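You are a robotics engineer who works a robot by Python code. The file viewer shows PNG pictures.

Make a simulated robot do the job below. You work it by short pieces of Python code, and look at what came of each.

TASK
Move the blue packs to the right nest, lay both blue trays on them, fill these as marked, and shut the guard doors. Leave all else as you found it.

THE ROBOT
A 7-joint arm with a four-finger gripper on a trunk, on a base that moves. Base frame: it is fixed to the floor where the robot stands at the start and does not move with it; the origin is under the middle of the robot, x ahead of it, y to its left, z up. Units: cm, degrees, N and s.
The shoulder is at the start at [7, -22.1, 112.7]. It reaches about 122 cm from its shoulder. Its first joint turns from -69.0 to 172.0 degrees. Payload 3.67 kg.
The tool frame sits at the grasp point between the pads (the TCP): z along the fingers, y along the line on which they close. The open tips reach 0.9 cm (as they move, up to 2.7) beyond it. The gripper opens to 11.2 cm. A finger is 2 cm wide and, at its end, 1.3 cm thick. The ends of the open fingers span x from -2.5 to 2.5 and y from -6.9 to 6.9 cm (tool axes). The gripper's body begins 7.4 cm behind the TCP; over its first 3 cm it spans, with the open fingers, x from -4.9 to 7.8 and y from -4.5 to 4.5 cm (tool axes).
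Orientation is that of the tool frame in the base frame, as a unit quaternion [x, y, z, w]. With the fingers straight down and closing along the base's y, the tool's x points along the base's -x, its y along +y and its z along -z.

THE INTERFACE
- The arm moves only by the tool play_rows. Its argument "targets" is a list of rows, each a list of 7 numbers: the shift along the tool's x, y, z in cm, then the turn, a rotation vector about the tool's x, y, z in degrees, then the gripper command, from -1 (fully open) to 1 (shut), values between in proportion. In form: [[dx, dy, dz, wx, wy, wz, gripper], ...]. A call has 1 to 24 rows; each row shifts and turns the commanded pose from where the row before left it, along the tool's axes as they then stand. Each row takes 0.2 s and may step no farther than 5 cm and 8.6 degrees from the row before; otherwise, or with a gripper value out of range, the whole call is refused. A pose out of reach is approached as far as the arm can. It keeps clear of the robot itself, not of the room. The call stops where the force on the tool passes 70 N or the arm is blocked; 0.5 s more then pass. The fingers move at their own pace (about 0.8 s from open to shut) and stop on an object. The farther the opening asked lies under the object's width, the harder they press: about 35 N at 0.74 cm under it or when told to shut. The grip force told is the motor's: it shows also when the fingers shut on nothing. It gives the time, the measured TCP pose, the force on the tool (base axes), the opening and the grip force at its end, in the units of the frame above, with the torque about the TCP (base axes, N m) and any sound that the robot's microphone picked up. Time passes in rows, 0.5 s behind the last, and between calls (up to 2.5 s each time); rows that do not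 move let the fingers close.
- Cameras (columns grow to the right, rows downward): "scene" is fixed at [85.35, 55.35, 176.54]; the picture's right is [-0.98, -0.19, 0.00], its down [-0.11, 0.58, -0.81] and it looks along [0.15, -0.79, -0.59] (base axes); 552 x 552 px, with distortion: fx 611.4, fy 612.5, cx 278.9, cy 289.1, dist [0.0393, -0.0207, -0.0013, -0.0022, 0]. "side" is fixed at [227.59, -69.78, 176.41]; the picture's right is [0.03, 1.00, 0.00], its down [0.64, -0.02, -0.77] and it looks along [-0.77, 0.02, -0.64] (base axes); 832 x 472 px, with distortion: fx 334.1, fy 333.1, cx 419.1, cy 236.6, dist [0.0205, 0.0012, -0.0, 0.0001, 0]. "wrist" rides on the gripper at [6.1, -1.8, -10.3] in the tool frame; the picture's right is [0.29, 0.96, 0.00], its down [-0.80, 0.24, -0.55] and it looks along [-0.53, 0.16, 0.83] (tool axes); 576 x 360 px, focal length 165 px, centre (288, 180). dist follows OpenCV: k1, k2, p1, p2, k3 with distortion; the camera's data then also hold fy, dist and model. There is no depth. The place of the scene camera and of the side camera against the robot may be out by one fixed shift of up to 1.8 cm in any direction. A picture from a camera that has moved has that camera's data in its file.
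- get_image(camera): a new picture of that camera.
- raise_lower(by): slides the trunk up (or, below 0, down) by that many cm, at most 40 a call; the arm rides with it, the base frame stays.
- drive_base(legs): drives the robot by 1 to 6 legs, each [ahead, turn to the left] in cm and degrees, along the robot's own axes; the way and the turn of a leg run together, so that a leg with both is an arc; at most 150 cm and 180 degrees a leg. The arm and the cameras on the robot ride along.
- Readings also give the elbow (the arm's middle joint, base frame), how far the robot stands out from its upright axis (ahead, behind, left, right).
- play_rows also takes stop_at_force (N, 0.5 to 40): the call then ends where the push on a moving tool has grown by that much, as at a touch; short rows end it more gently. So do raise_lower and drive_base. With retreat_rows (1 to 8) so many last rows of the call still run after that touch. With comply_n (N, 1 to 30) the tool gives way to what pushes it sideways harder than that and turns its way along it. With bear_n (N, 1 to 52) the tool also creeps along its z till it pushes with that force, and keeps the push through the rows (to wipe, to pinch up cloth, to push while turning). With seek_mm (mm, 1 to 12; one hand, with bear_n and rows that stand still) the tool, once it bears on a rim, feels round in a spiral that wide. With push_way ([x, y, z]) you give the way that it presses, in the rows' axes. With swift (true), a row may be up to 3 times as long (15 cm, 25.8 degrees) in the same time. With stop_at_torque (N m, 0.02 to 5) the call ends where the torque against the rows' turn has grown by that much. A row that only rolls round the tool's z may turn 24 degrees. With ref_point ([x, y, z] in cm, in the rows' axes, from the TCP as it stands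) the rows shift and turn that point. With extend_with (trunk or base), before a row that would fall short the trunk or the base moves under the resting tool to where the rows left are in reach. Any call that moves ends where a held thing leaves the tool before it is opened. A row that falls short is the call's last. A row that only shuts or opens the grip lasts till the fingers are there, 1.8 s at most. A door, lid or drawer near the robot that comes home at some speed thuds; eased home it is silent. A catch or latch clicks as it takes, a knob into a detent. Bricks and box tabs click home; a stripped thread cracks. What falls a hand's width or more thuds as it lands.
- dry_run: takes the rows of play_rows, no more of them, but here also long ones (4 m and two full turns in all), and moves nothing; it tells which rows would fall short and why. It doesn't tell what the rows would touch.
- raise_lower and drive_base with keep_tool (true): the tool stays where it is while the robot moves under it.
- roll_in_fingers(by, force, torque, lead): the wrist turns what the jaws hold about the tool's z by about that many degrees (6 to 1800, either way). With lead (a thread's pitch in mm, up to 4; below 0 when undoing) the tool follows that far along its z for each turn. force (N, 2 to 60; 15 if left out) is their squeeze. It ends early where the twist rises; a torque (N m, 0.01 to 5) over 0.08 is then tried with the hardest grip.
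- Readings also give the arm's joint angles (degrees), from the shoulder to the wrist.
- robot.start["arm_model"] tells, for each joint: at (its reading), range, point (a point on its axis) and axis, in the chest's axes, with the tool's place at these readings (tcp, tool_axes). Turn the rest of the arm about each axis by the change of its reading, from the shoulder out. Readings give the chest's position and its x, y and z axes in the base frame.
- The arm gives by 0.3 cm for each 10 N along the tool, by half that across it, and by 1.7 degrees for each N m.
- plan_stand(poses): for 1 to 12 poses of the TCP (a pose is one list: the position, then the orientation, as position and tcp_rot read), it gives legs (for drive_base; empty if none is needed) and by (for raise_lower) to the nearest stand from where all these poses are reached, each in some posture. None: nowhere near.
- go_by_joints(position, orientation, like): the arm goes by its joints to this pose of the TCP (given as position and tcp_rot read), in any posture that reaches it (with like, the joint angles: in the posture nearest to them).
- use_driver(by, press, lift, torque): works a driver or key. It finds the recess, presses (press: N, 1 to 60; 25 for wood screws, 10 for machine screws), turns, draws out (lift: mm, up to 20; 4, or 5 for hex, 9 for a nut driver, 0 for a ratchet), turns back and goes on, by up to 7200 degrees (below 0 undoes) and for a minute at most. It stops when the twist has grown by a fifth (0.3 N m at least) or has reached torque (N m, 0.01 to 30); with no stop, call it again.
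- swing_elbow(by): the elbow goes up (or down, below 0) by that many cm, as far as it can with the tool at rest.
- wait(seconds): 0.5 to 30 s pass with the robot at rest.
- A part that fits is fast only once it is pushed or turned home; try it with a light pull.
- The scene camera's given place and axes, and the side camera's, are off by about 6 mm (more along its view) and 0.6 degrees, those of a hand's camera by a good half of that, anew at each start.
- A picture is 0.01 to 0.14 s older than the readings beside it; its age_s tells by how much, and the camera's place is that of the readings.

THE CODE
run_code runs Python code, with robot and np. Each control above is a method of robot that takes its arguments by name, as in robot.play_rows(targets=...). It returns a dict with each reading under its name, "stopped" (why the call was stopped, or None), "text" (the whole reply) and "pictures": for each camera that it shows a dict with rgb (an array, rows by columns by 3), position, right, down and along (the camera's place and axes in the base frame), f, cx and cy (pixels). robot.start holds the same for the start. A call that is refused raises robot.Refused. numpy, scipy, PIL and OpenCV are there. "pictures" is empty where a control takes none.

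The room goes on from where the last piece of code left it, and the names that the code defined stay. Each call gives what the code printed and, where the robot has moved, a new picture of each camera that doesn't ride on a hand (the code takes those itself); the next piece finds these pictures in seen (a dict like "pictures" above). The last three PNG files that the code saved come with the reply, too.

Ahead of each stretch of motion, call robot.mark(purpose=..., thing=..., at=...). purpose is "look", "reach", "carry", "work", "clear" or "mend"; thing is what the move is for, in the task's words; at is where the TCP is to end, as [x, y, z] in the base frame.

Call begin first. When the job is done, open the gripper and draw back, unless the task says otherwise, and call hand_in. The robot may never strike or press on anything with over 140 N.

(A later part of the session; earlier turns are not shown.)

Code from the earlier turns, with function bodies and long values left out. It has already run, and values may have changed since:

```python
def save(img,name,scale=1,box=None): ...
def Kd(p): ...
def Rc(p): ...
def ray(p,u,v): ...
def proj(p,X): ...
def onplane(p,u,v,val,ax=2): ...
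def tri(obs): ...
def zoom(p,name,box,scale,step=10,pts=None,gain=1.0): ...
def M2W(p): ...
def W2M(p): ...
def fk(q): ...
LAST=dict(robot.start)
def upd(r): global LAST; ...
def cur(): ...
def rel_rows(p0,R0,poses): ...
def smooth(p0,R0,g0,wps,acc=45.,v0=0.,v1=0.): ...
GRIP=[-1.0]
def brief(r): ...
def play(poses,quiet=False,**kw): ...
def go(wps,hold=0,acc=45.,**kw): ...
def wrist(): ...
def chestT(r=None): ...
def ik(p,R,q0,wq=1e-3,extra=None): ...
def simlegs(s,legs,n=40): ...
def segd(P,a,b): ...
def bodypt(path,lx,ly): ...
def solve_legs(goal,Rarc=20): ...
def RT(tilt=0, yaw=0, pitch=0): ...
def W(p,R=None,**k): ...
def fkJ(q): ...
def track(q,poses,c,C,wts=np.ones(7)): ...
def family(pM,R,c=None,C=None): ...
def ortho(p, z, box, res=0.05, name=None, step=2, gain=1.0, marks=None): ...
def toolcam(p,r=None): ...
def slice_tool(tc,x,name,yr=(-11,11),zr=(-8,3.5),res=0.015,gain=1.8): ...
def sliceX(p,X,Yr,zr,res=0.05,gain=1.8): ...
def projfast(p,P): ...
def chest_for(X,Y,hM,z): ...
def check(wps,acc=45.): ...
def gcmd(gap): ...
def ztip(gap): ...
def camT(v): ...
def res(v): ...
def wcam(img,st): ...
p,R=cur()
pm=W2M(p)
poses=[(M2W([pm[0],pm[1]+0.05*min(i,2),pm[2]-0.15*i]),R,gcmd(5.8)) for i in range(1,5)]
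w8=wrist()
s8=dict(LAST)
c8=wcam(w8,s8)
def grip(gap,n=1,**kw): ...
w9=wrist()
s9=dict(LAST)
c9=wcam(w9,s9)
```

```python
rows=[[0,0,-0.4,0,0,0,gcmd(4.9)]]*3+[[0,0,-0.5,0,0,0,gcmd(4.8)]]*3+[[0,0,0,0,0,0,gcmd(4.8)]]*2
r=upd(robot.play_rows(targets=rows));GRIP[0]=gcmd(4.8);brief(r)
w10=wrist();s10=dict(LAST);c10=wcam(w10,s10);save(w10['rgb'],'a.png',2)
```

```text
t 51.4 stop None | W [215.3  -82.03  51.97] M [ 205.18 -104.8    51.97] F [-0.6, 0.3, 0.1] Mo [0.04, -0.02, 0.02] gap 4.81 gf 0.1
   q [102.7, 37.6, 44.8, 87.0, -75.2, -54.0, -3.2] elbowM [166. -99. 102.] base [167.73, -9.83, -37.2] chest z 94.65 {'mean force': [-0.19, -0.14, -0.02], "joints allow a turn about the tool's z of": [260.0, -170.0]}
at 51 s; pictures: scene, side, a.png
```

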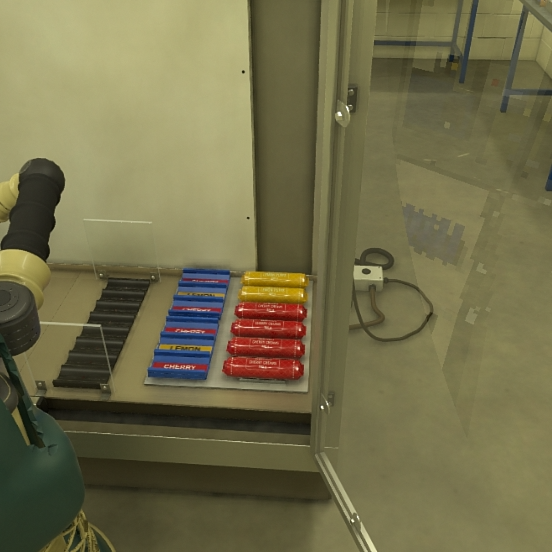

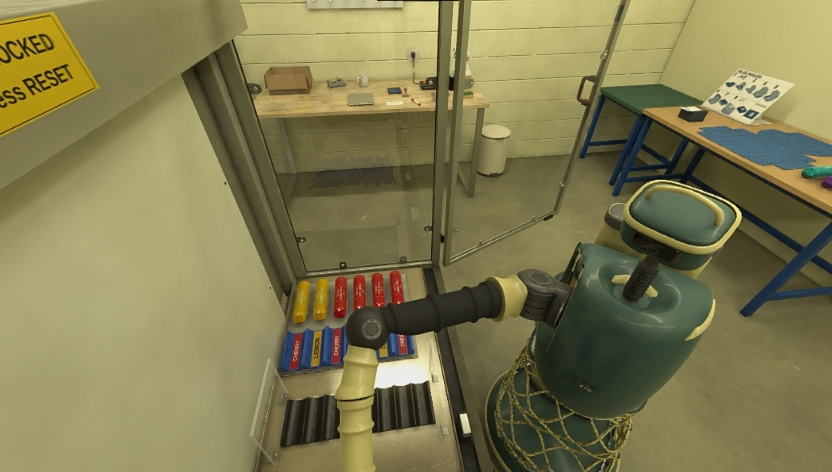

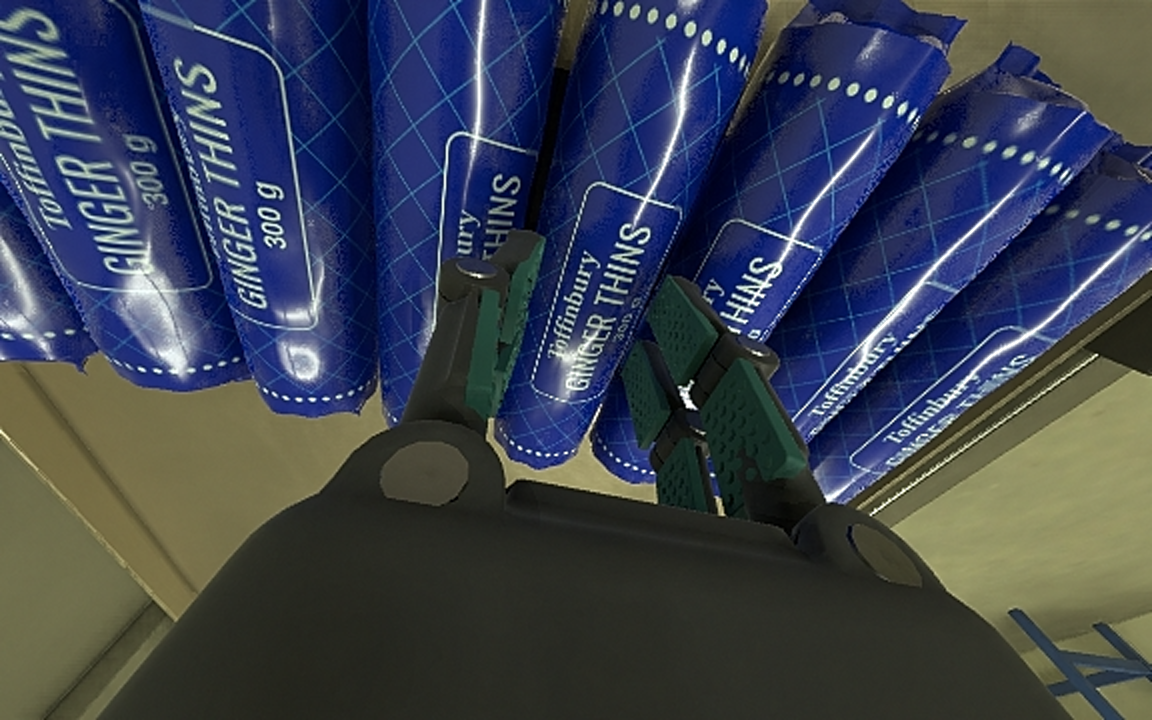

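```python
CMD=[M2W([205.2,-104.85,51.9]),RT()]
def play(poses,quiet=False,**kw):
    rows=rel_rows(CMD[0],CMD[1],poses)
    nch=int(np.ceil(len(rows)/24));sz=int(np.ceil(len(rows)/nch))
    for i in range(0,len(rows),sz):
        r=upd(robot.play_rows(targets=rows[i:i+sz],**kw));j=min(i+sz,len(rows))-1;GRIP[0]=rows[j][6]
        if r['stopped'] or any('out of reach' in k or 'short' in k for k in r):
            CMD[0],CMD[1]=cur();break
        CMD[0],CMD[1]=np.array(poses[j][0]),poses[j][1]
    if not quiet:
        brief(r);p,R=cur();print('   meas-cmd',W2M(p-CMD[0]).round(2),np.degrees((R*CMD[1].inv()).as_rotvec()).round(1))
    return r
def path(wps,acc=45.,start=None,**k):
    s=start or (CMD[0],CMD[1],GRIP[0]);return smooth(s[0],s[1],s[2],wps,acc=acc,**k)
def go(wps,hold=0,acc=45.,**kw):
    poses=path(wps,acc);return play(poses+[poses[-1]]*hold,**kw)
def PZ(pm,R,gap): return (M2W(pm),R,gcmd(gap))
def brief(r):
    p=np.array(r['position']);print('t',r.get('clock'),'stop',r['stopped'],'| M',W2M(p).round(2),'F',r['wrist_force'],'Mo',r['moment'],'gap',r['finger_gap'],'gf',r['finger_force'])
    extra={k:v for k,v in r.items() if k not in ('stopped','text','clock','position','tcp_rot','wrist_force','moment','finger_gap','finger_force','pictures','chest axes','chest position','trunk travel left (down, up)','elbow','joint angles','stands out','robot x, y, heading') and not k.startswith('joints allow') and not k.startswith('stopped in')}
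    print('   q',r['joint angles'],'elbowM',W2M(r['elbow']).round(0),'base',r['robot x, y, heading'],'chest z',r['chest position'][2],extra if extra else '')
def snap():
    im=wrist();return wcam(im,LAST)
robot.mark(purpose='mend',thing='blue pack (deeper grip between its neighbours)',at=list(M2W([205.2,-104.85,47.9])))
R=RT();X,Y=205.2,-104.85
poses=[PZ([X,Y,z],R,g) for z,g in ((51.2,5.75),(50.5,5.75),(49.9,5.75),(49.6,5.75),(49.5,6.1),(49.45,6.45),(49.4,6.8),(49.35,7.1),(49.35,7.1))]
r=play(poses)
c11=snap();save(c11['rgb'],'b.png',2);ortho(c11,48.8,(196,214,-122,-88),0.03,'a.png',step=1,gain=1.5);
```

```text
t 53.3 stop None | M [ 205.3  -104.9    49.54] F [0.5, 0.4, 4.6] Mo [0.02, 0.02, 0.0] gap 7.07 gf 0.0
   q [100.3, 37.0, 45.1, 85.7, -76.3, -52.6, -2.9] elbowM [167. -99. 100.] base [167.73, -9.83, -37.2] chest z 94.86 
   meas-cmd [ 0.1  -0.05  0.19] [-0.1 -0.1  0.1]
at 53 s; pictures: scene, side, b.png, a.png
```

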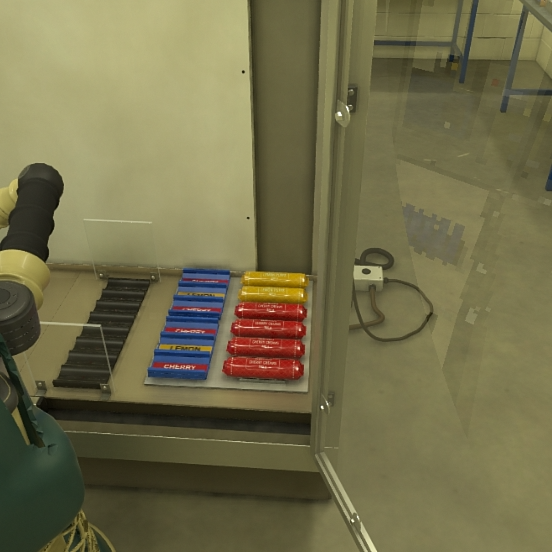

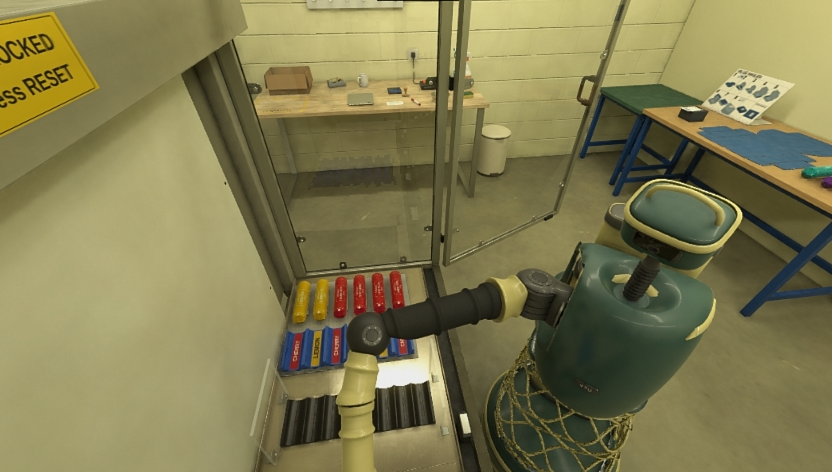

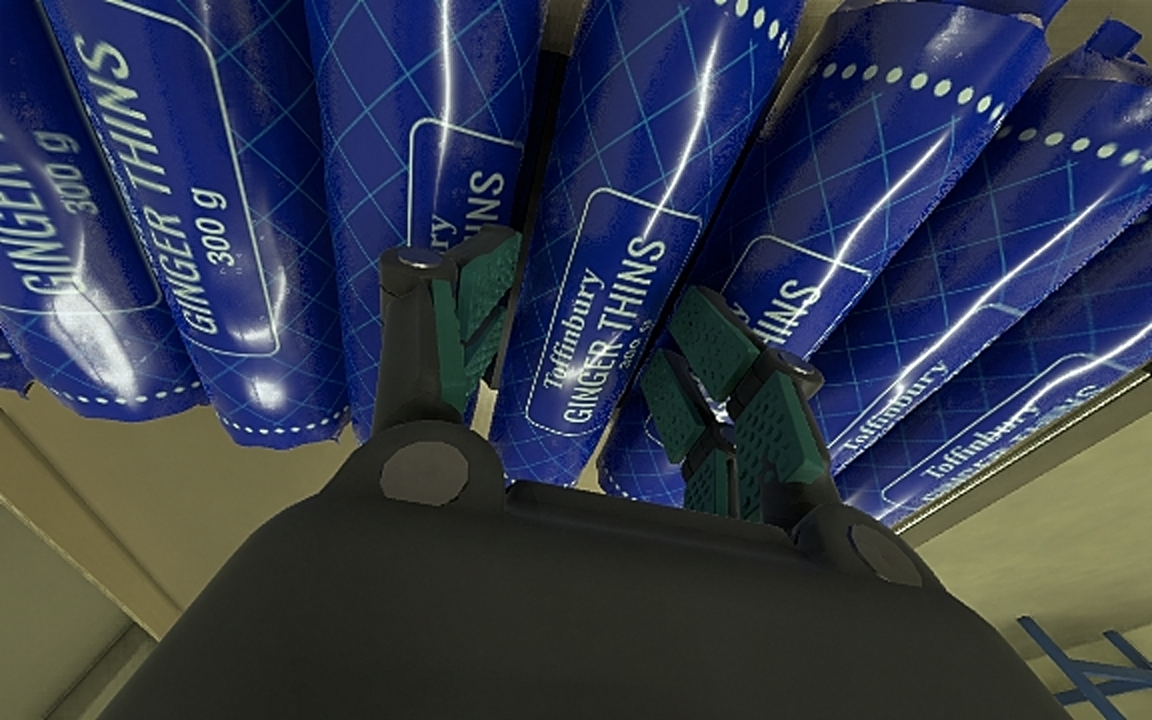

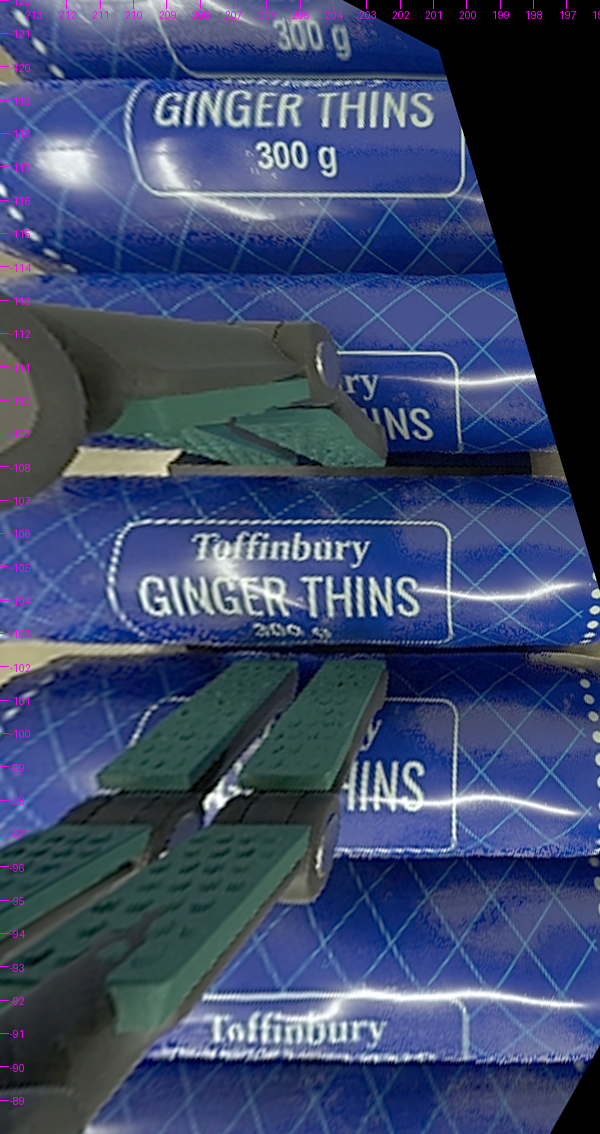

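```python
poses=[PZ([X,Y,z],R,g) for z,g in ((49.05,7.1),(48.75,7.1),(48.45,7.1),(48.15,6.7),(47.85,6.7))]
r=play(poses,stop_at_force=22)
c12=snap();save(c12['rgb'],'b.png',2);ortho(c12,48.8,(196,214,-122,-88),0.03,'a.png',step=1,gain=1.5);
```

```text
t 54.8 stop None | M [ 205.35 -105.13   48.82] F [-2.6, -0.7, 20.4] Mo [0.06, 0.18, -0.01] gap 6.81 gf 5.4
   q [99.7, 36.5, 44.8, 84.9, -76.0, -52.0, -3.0] elbowM [167. -99. 100.] base [167.73, -9.83, -37.2] chest z 94.8 
   meas-cmd [ 0.15 -0.28  0.97] [-0.2 -0.4 -0.2]
at 55 s; pictures: scene, side, b.png, a.png
```

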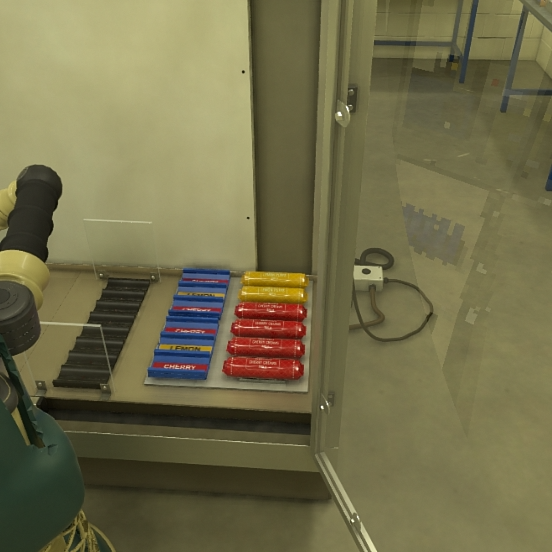

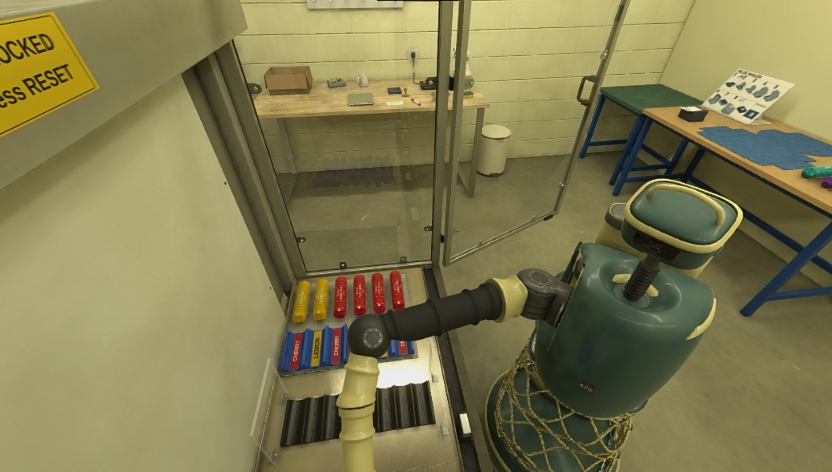

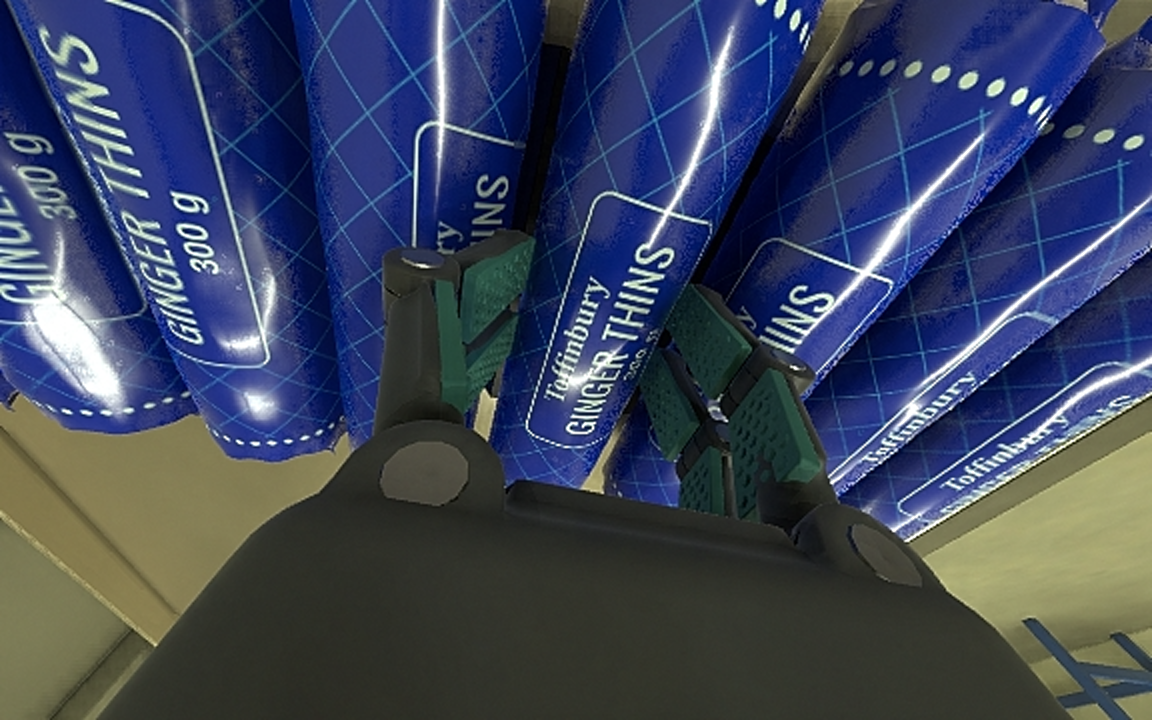

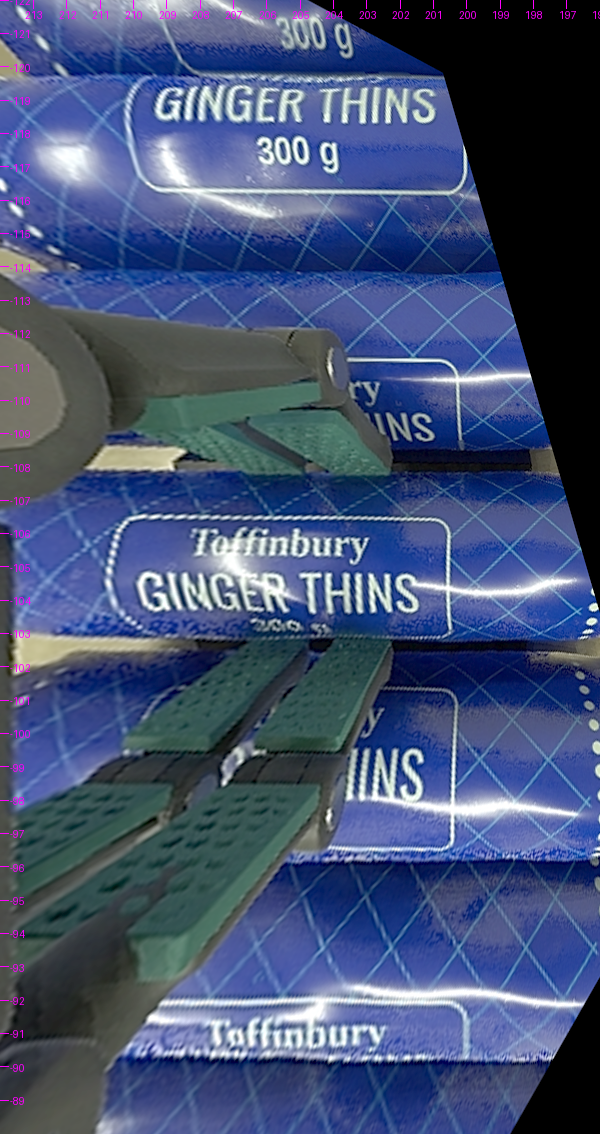

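```python
poses=[PZ([X,Y,z],R,g) for z,g in ((47.85,6.3),(47.85,6.3),(47.85,5.95),(47.9,5.6),(48.0,5.6))]
r=play(poses)
c13=snap();zoom(c13,'b.png',(190,60,420,250),5,gain=1.8)
```

```text
t 56.1 stop None | M [ 205.57 -104.92   48.93] F [2.9, 5.1, 19.8] Mo [0.15, 0.27, -0.25] gap 5.95 gf 16.6
   q [99.9, 36.4, 44.7, 84.9, -75.8, -52.2, -2.8] elbowM [167. -99. 100.] base [167.73, -9.83, -37.2] chest z 94.78 
   meas-cmd [ 0.37 -0.07  0.93] [-0.   0.1 -0.2]
at 56 s; pictures: scene, side, b.png
```

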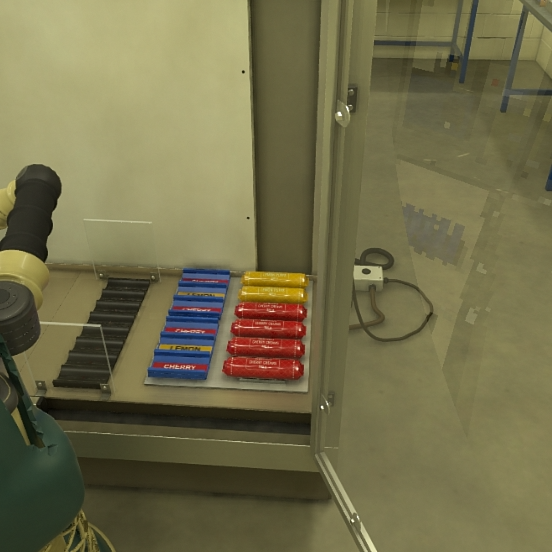

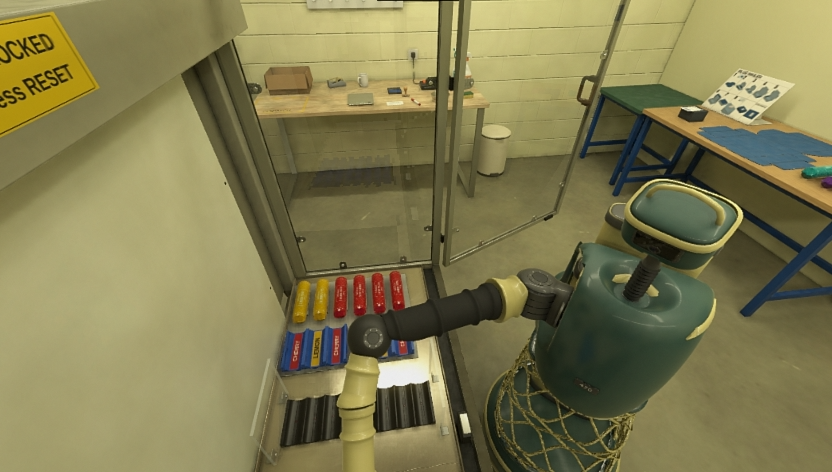

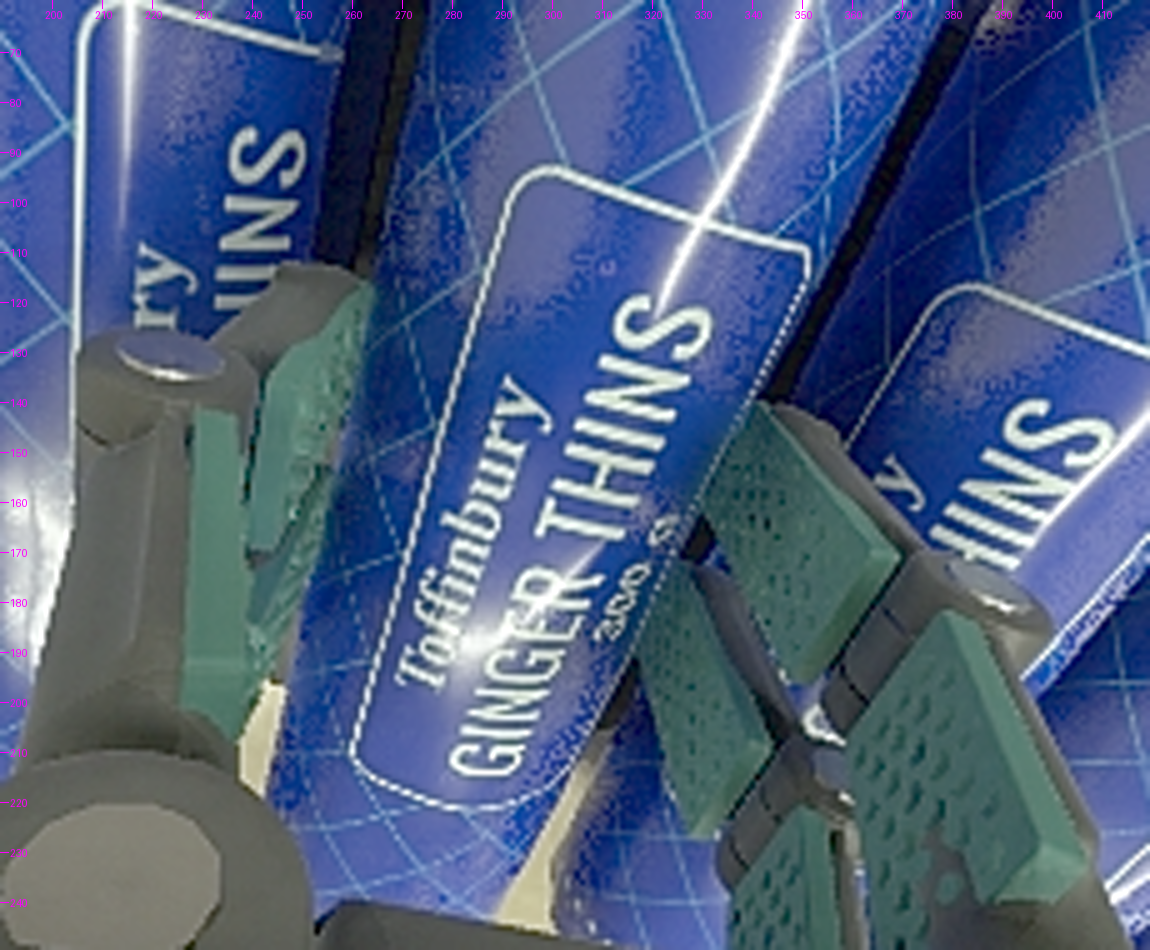

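```python
robot.mark(purpose='carry',thing='blue pack',at=list(M2W([160.3,-131,49])))
r=go([W([205.2,-104.85,50.5],v=5,b=1),W([204.6,-104.85,53.2],v=8)],hold=2)
c14=snap();save(c14['rgb'],'a.png',2);zoom(c14,'b.png',(190,60,420,250),5,gain=1.8)
```

```text
t 57.6 stop None | M [ 204.61 -104.97   53.17] F [0.8, 0.4, -3.0] Mo [0.0, 0.0, 0.02] gap 5.95 gf 16.0
   q [103.4, 38.8, 45.6, 88.2, -76.0, -55.2, -2.6] elbowM [ 165. -100.  102.] base [167.73, -9.83, -37.2] chest z 94.85 {'mean force': [-0.48, 0.05, -2.48]}
   meas-cmd [ 0.01 -0.12 -0.03] [-0.   0.1 -0.1]
at 58 s; pictures: scene, side, a.png, b.png
```

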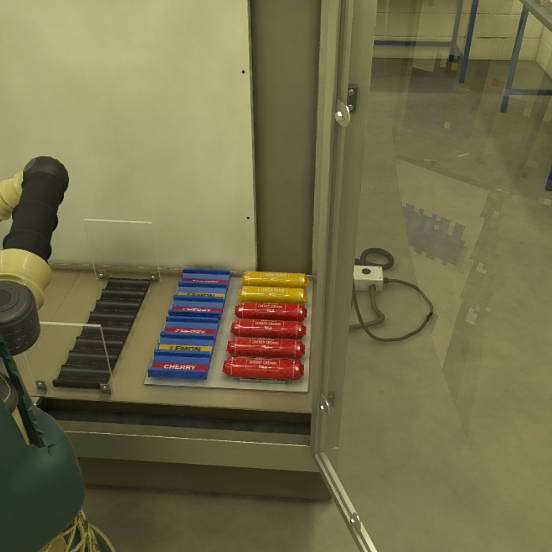

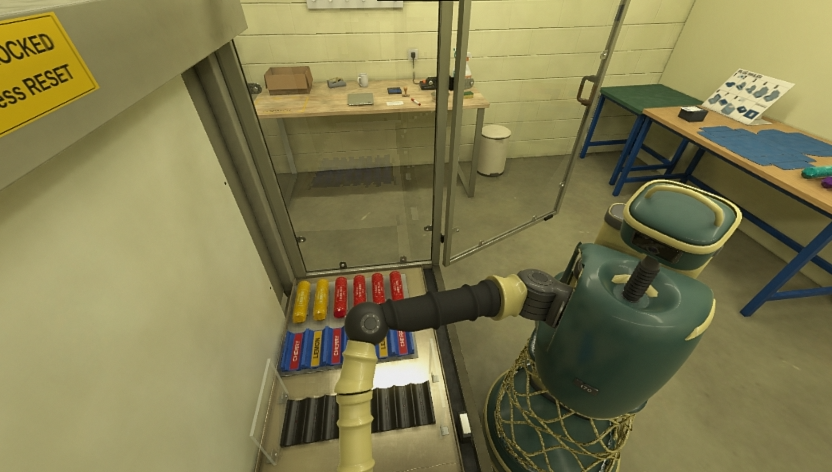

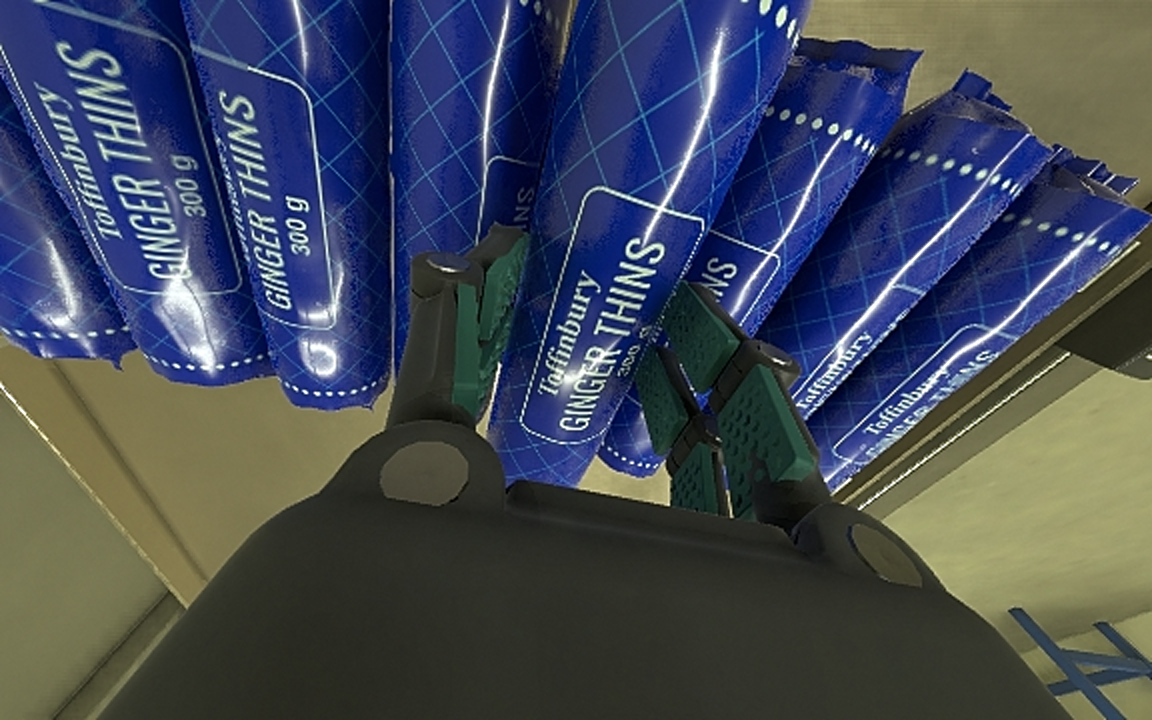

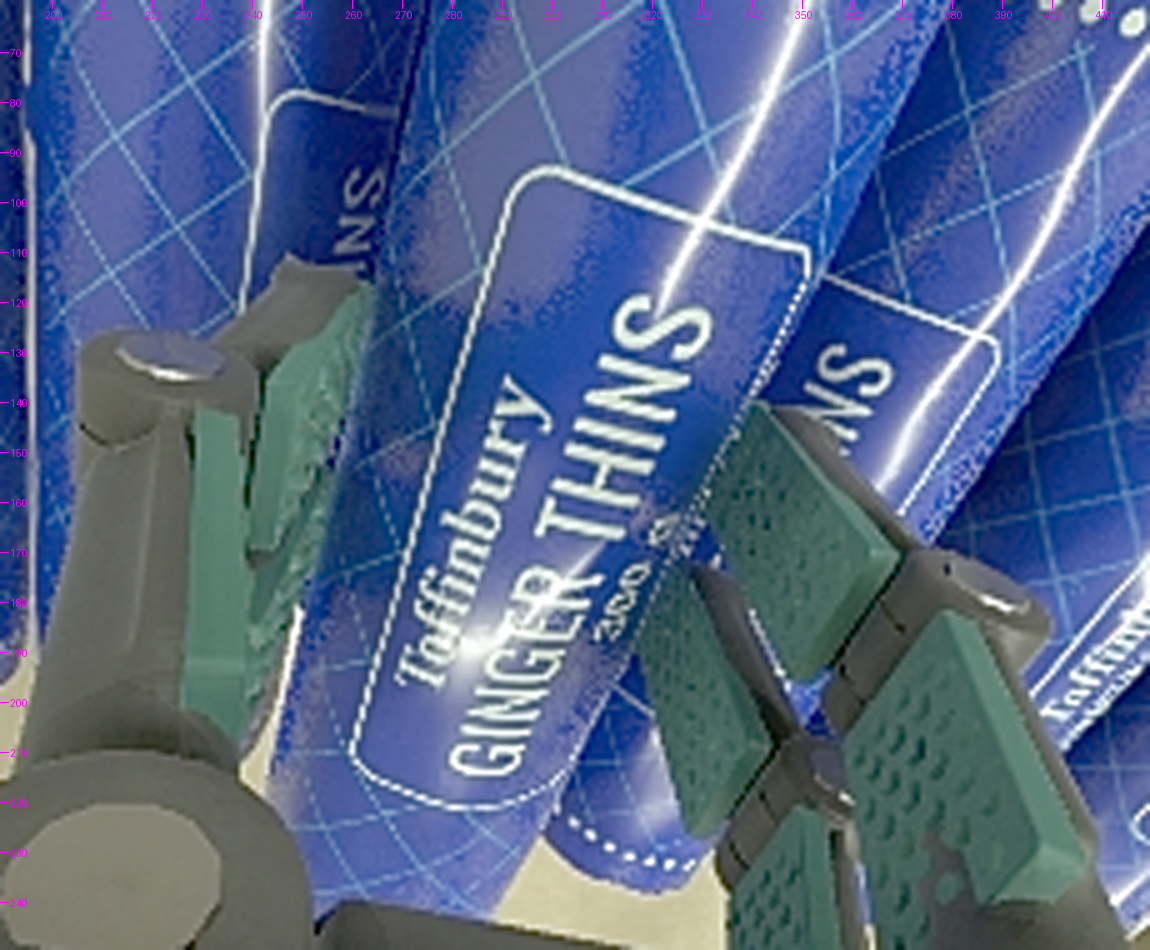

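```python
def check(wps,acc=45.):
    poses=path(wps,acc);c,C=chestT()
    o=track(LAST['joint angles'],poses,c,C)
    idx=np.unique(np.linspace(0,len(poses)-1,min(24,len(poses))).round().astype(int))
    t=robot.dry_run(targets=rel_rows(CMD[0],CMD[1],[poses[i] for i in idx]))['text']
    print('model: n',len(poses),'q',o[-1][0].round(0),'err',round(max(x[1] for x in o),1),'elbow',W2M(o[-1][2]).round(0),'min z',round(min(x[2][2] for x in o)),'| dry:',t)
    return t.startswith('every row')
def WC(c,R,s,**k):
    # waypoint given by the pack's centre c (M), which sits s along the tool's z
    return dict(p=M2W(c)-R.apply([0,0,s]),R=R,**k)
S=2.85
wps=[WC([200,-104.9,54],RT(),S,b=5,v=15),WC([178,-118,54],RT(-8),S,b=12),WC([160.4,-130.2,53],RT(-15),S)]
if check(wps): r=go(wps)
c15=snap();save(c15['rgb'],'a.png',3)
ortho(c15,44.8,(146,176,-140,-76),0.05,'b.png',step=2,gain=1.8);
```

```text
model: n 14 q [122.  79.  31.  88. -97. -54. -32.] err 0.0 elbow [129. -94.  98.] min z 98 | dry: every row is in reach
t 61.5 stop None | M [ 160.41 -129.48   55.9 ] F [-0.1, -0.9, -3.5] Mo [0.03, 0.01, 0.02] gap 5.95 gf 16.3
   q [122.9, 79.3, 31.8, 89.7, -98.8, -56.1, -29.8] elbowM [129. -93.  99.] base [167.72, -9.83, -37.2] chest z 95.19 
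   meas-cmd [ 0.01 -0.02  0.15] [ 0.2 -0.2 -0. ]
at 62 s; pictures: scene, side, a.png, b.png
```

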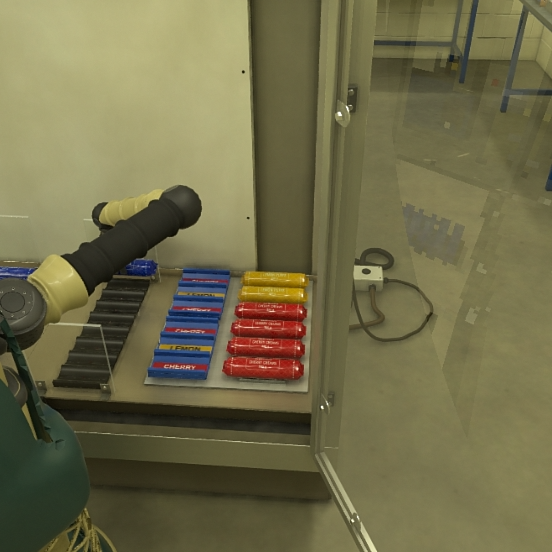

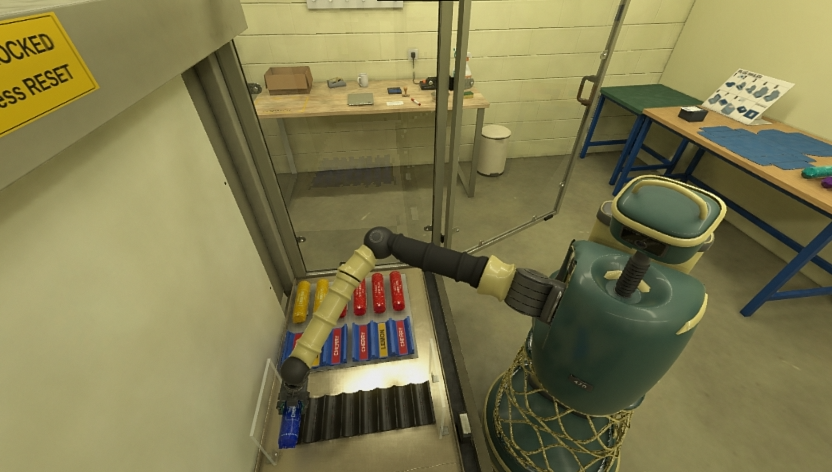

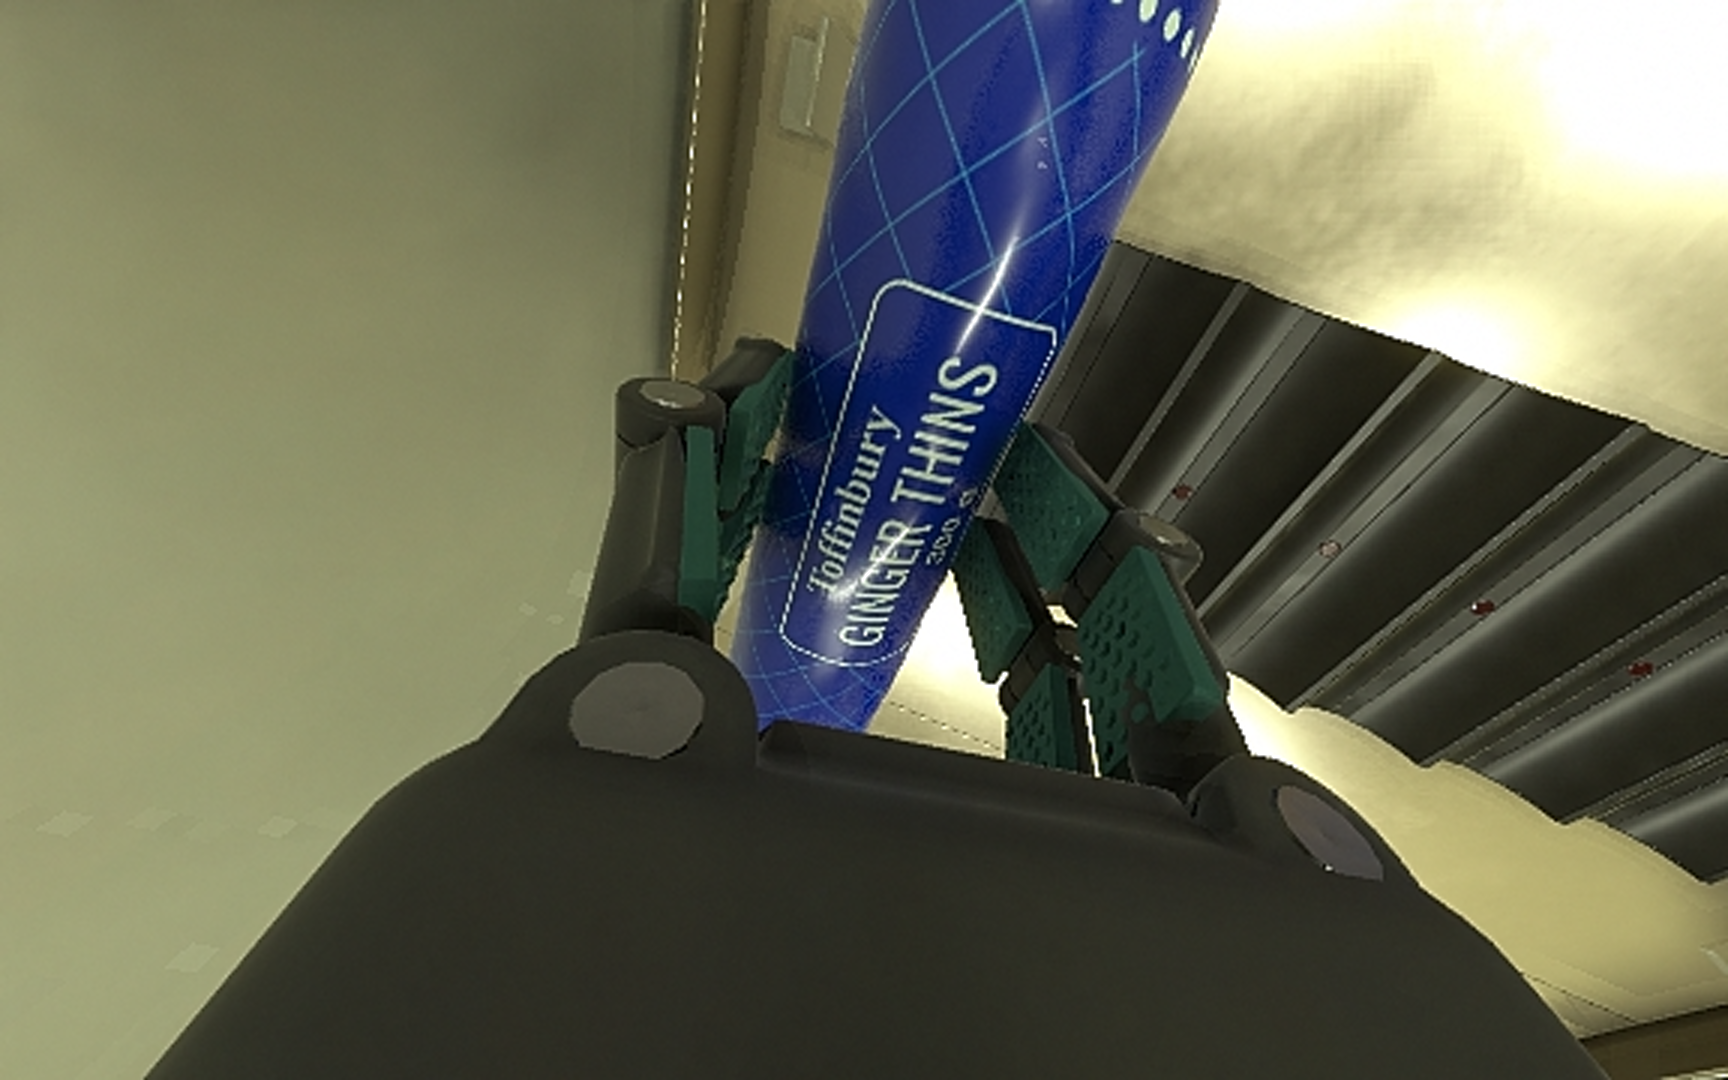

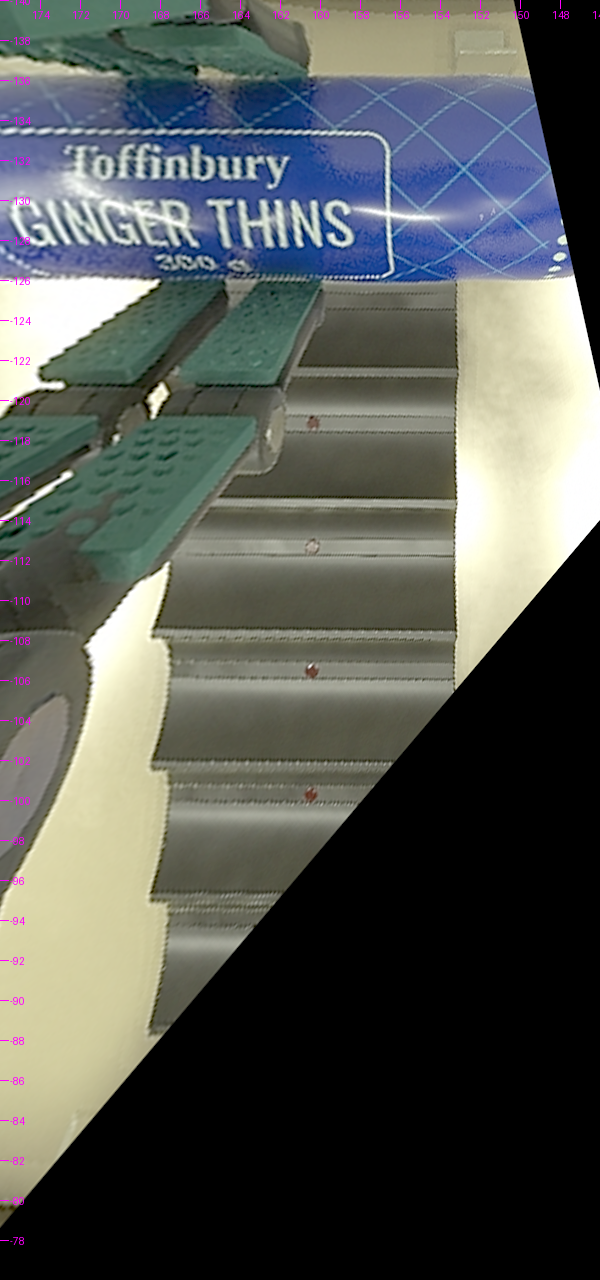

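```python
print(W2M(c15['position']))
for uv in [(1183/3,492/3),(1329/3,549/3),(1482/3,607/3),(1640/3,668/3)]: print(W2M(onplane(c15,uv[0]-.33,uv[1]-.33,43.1)).round(2))
r=go([WC([160.75,-131.4,48.5],RT(-15),S,b=2,v=14),WC([160.75,-131.4,46.8],RT(-15),S,v=7)])
r=go([WC([160.75,-131.4,45.6],RT(-15),S,v=2.4)],stop_at_force=5)
p,R=cur();print('pack centre',W2M(p+R.apply([0,0,S])))
c16=snap();save(c16['rgb'],'a.png',2)
```

```text
[ 154.6610982  -129.01966483   66.18455333]
[ 160.81 -118.01   43.1 ]
[ 160.88 -111.36   43.1 ]
[ 160.88 -104.7    43.1 ]
[160.92 -98.03  43.1 ]
t 63.5 stop None | M [ 160.66 -130.74   49.51] F [-0.6, 0.2, -2.7] Mo [0.04, 0.0, 0.01] gap 5.95 gf 15.9
   q [114.7, 73.8, 30.1, 84.1, -94.0, -46.5, -30.1] elbowM [134. -96.  98.] base [167.73, -9.83, -37.2] chest z 94.82 
   meas-cmd [-0.09 -0.07 -0.04] [ 0.3 -0.1 -0.3]
t 64.8 stop stopped in row 3: the force on the tool changed by as much as was asked; the commanded pose now lies on the row's line, as far along as the tool got | M [ 160.74 -130.75   48.81] F [-0.8, 0.3, -2.7] Mo [0.03, 0.09, -0.02] gap 5.95 gf 15.8
   q [113.4, 73.2, 29.9, 83.1, -92.7, -45.2, -30.8] elbowM [134. -96.  99.] base [167.73, -9.83, -37.2] chest z 94.68 
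   meas-cmd [0. 0. 0.] [0. 0. 0.]
pack centre [ 160.74361681 -131.47970831   46.05382378]
at 65 s; pictures: scene, side, a.png
```

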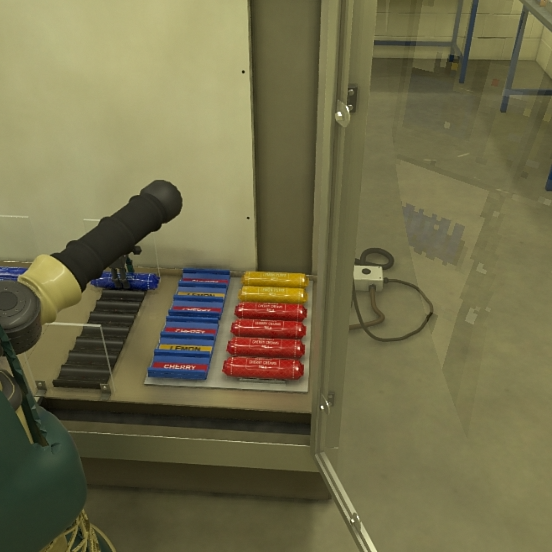

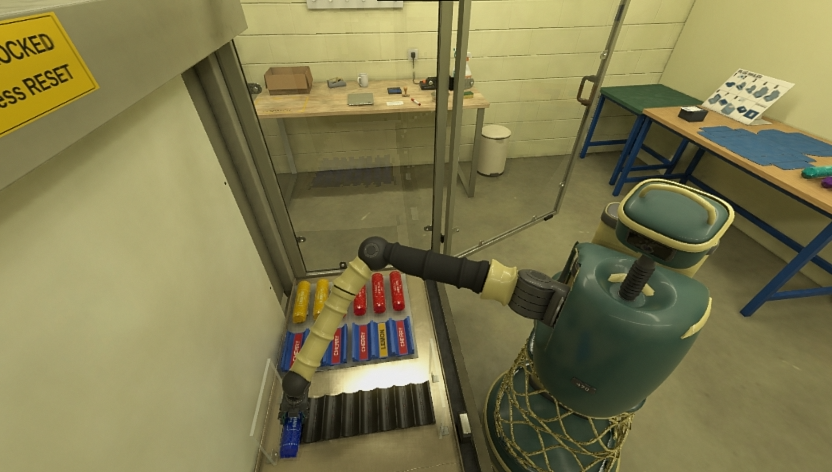

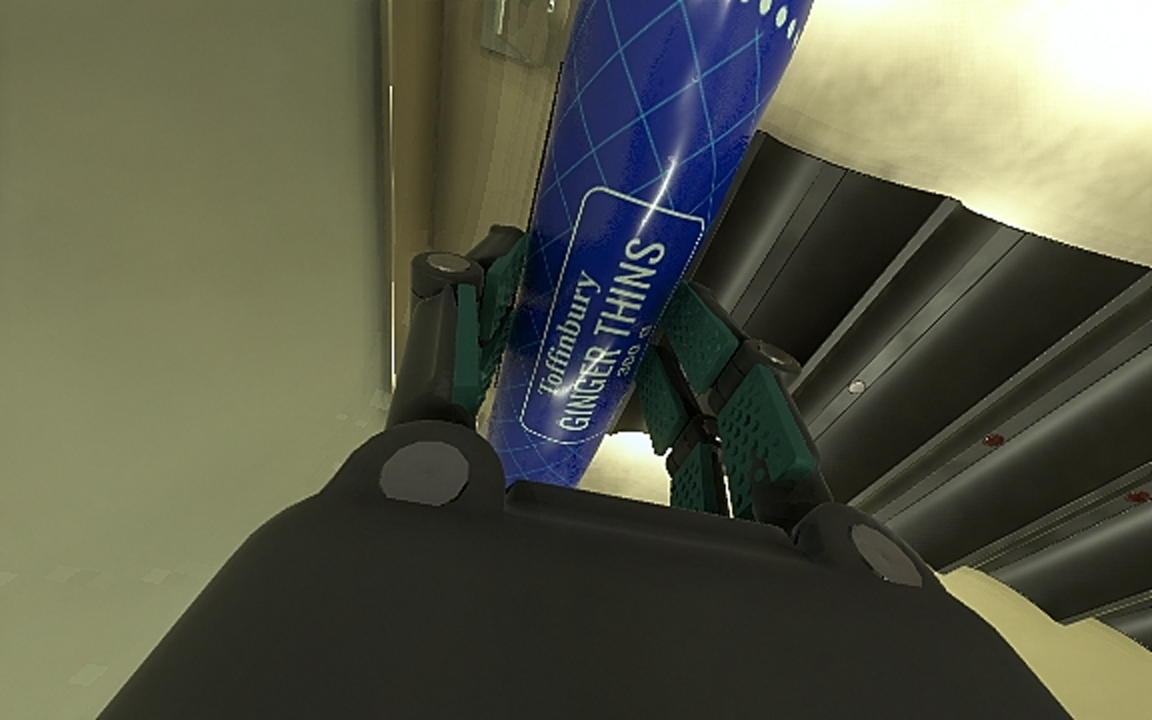

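```python
CMD[0]=M2W([160.75,-131.4,46.05])-RT(-15).apply([0,0,S]);CMD[1]=RT(-15)
YG={k:-104.75-(k-4)*6.67 for k in range(1,9)}
def back(c,R,d): return np.array(c,float)-W2M(R.apply([0,0,d]))
robot.mark(purpose='clear',thing='blue pack',at=list(CMD[0]+[0,1,6]))
r=play([(CMD[0],CMD[1],gcmd(6.8))],quiet=True)
S2=2.55;R5=RT(-21);c=[205.3,YG[5]-0.05,46.0]
robot.mark(purpose='reach',thing='blue pack (fifth)',at=list(WC(c,R5,S2)['p']))
wps=[WC(back([160.75,-131.4,46.05],RT(-15),8),RT(-15),S,b=4,v=15),WC(back(c,R5,9),R5,S2,b=5),WC(back(c,R5,3.5),R5,S2,v=14)]
if check(wps): r=go(wps)
c17=snap();save(c17['rgb'],'a.png',2);ortho(c17,46.05,(195,219,-126,-94),0.035,'b.png',step=1,gain=1.5);print(W2M(c17['position']))
```

```text
model: n 16 q [ 104.   35.   42.   91. -103.  -55.   18.] err 0.0 elbow [167. -99. 102.] min z 98 | dry: every row is in reach
t 70.3 stop None | M [ 205.35 -109.49   51.81] F [0.4, 0.3, -0.2] Mo [0.02, 0.01, 0.01] gap 6.82 gf 0.0
   q [103.4, 35.5, 41.9, 90.2, -102.1, -54.3, 17.6] elbowM [168. -99. 102.] base [167.73, -9.83, -37.2] chest z 94.71 
   meas-cmd [ 0.05 -0.19  0.16] [ 0.1  0.1 -0. ]
[ 199.65207692 -107.94687605   62.0219916 ]
at 70 s; pictures: scene, side, a.png, b.png
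```

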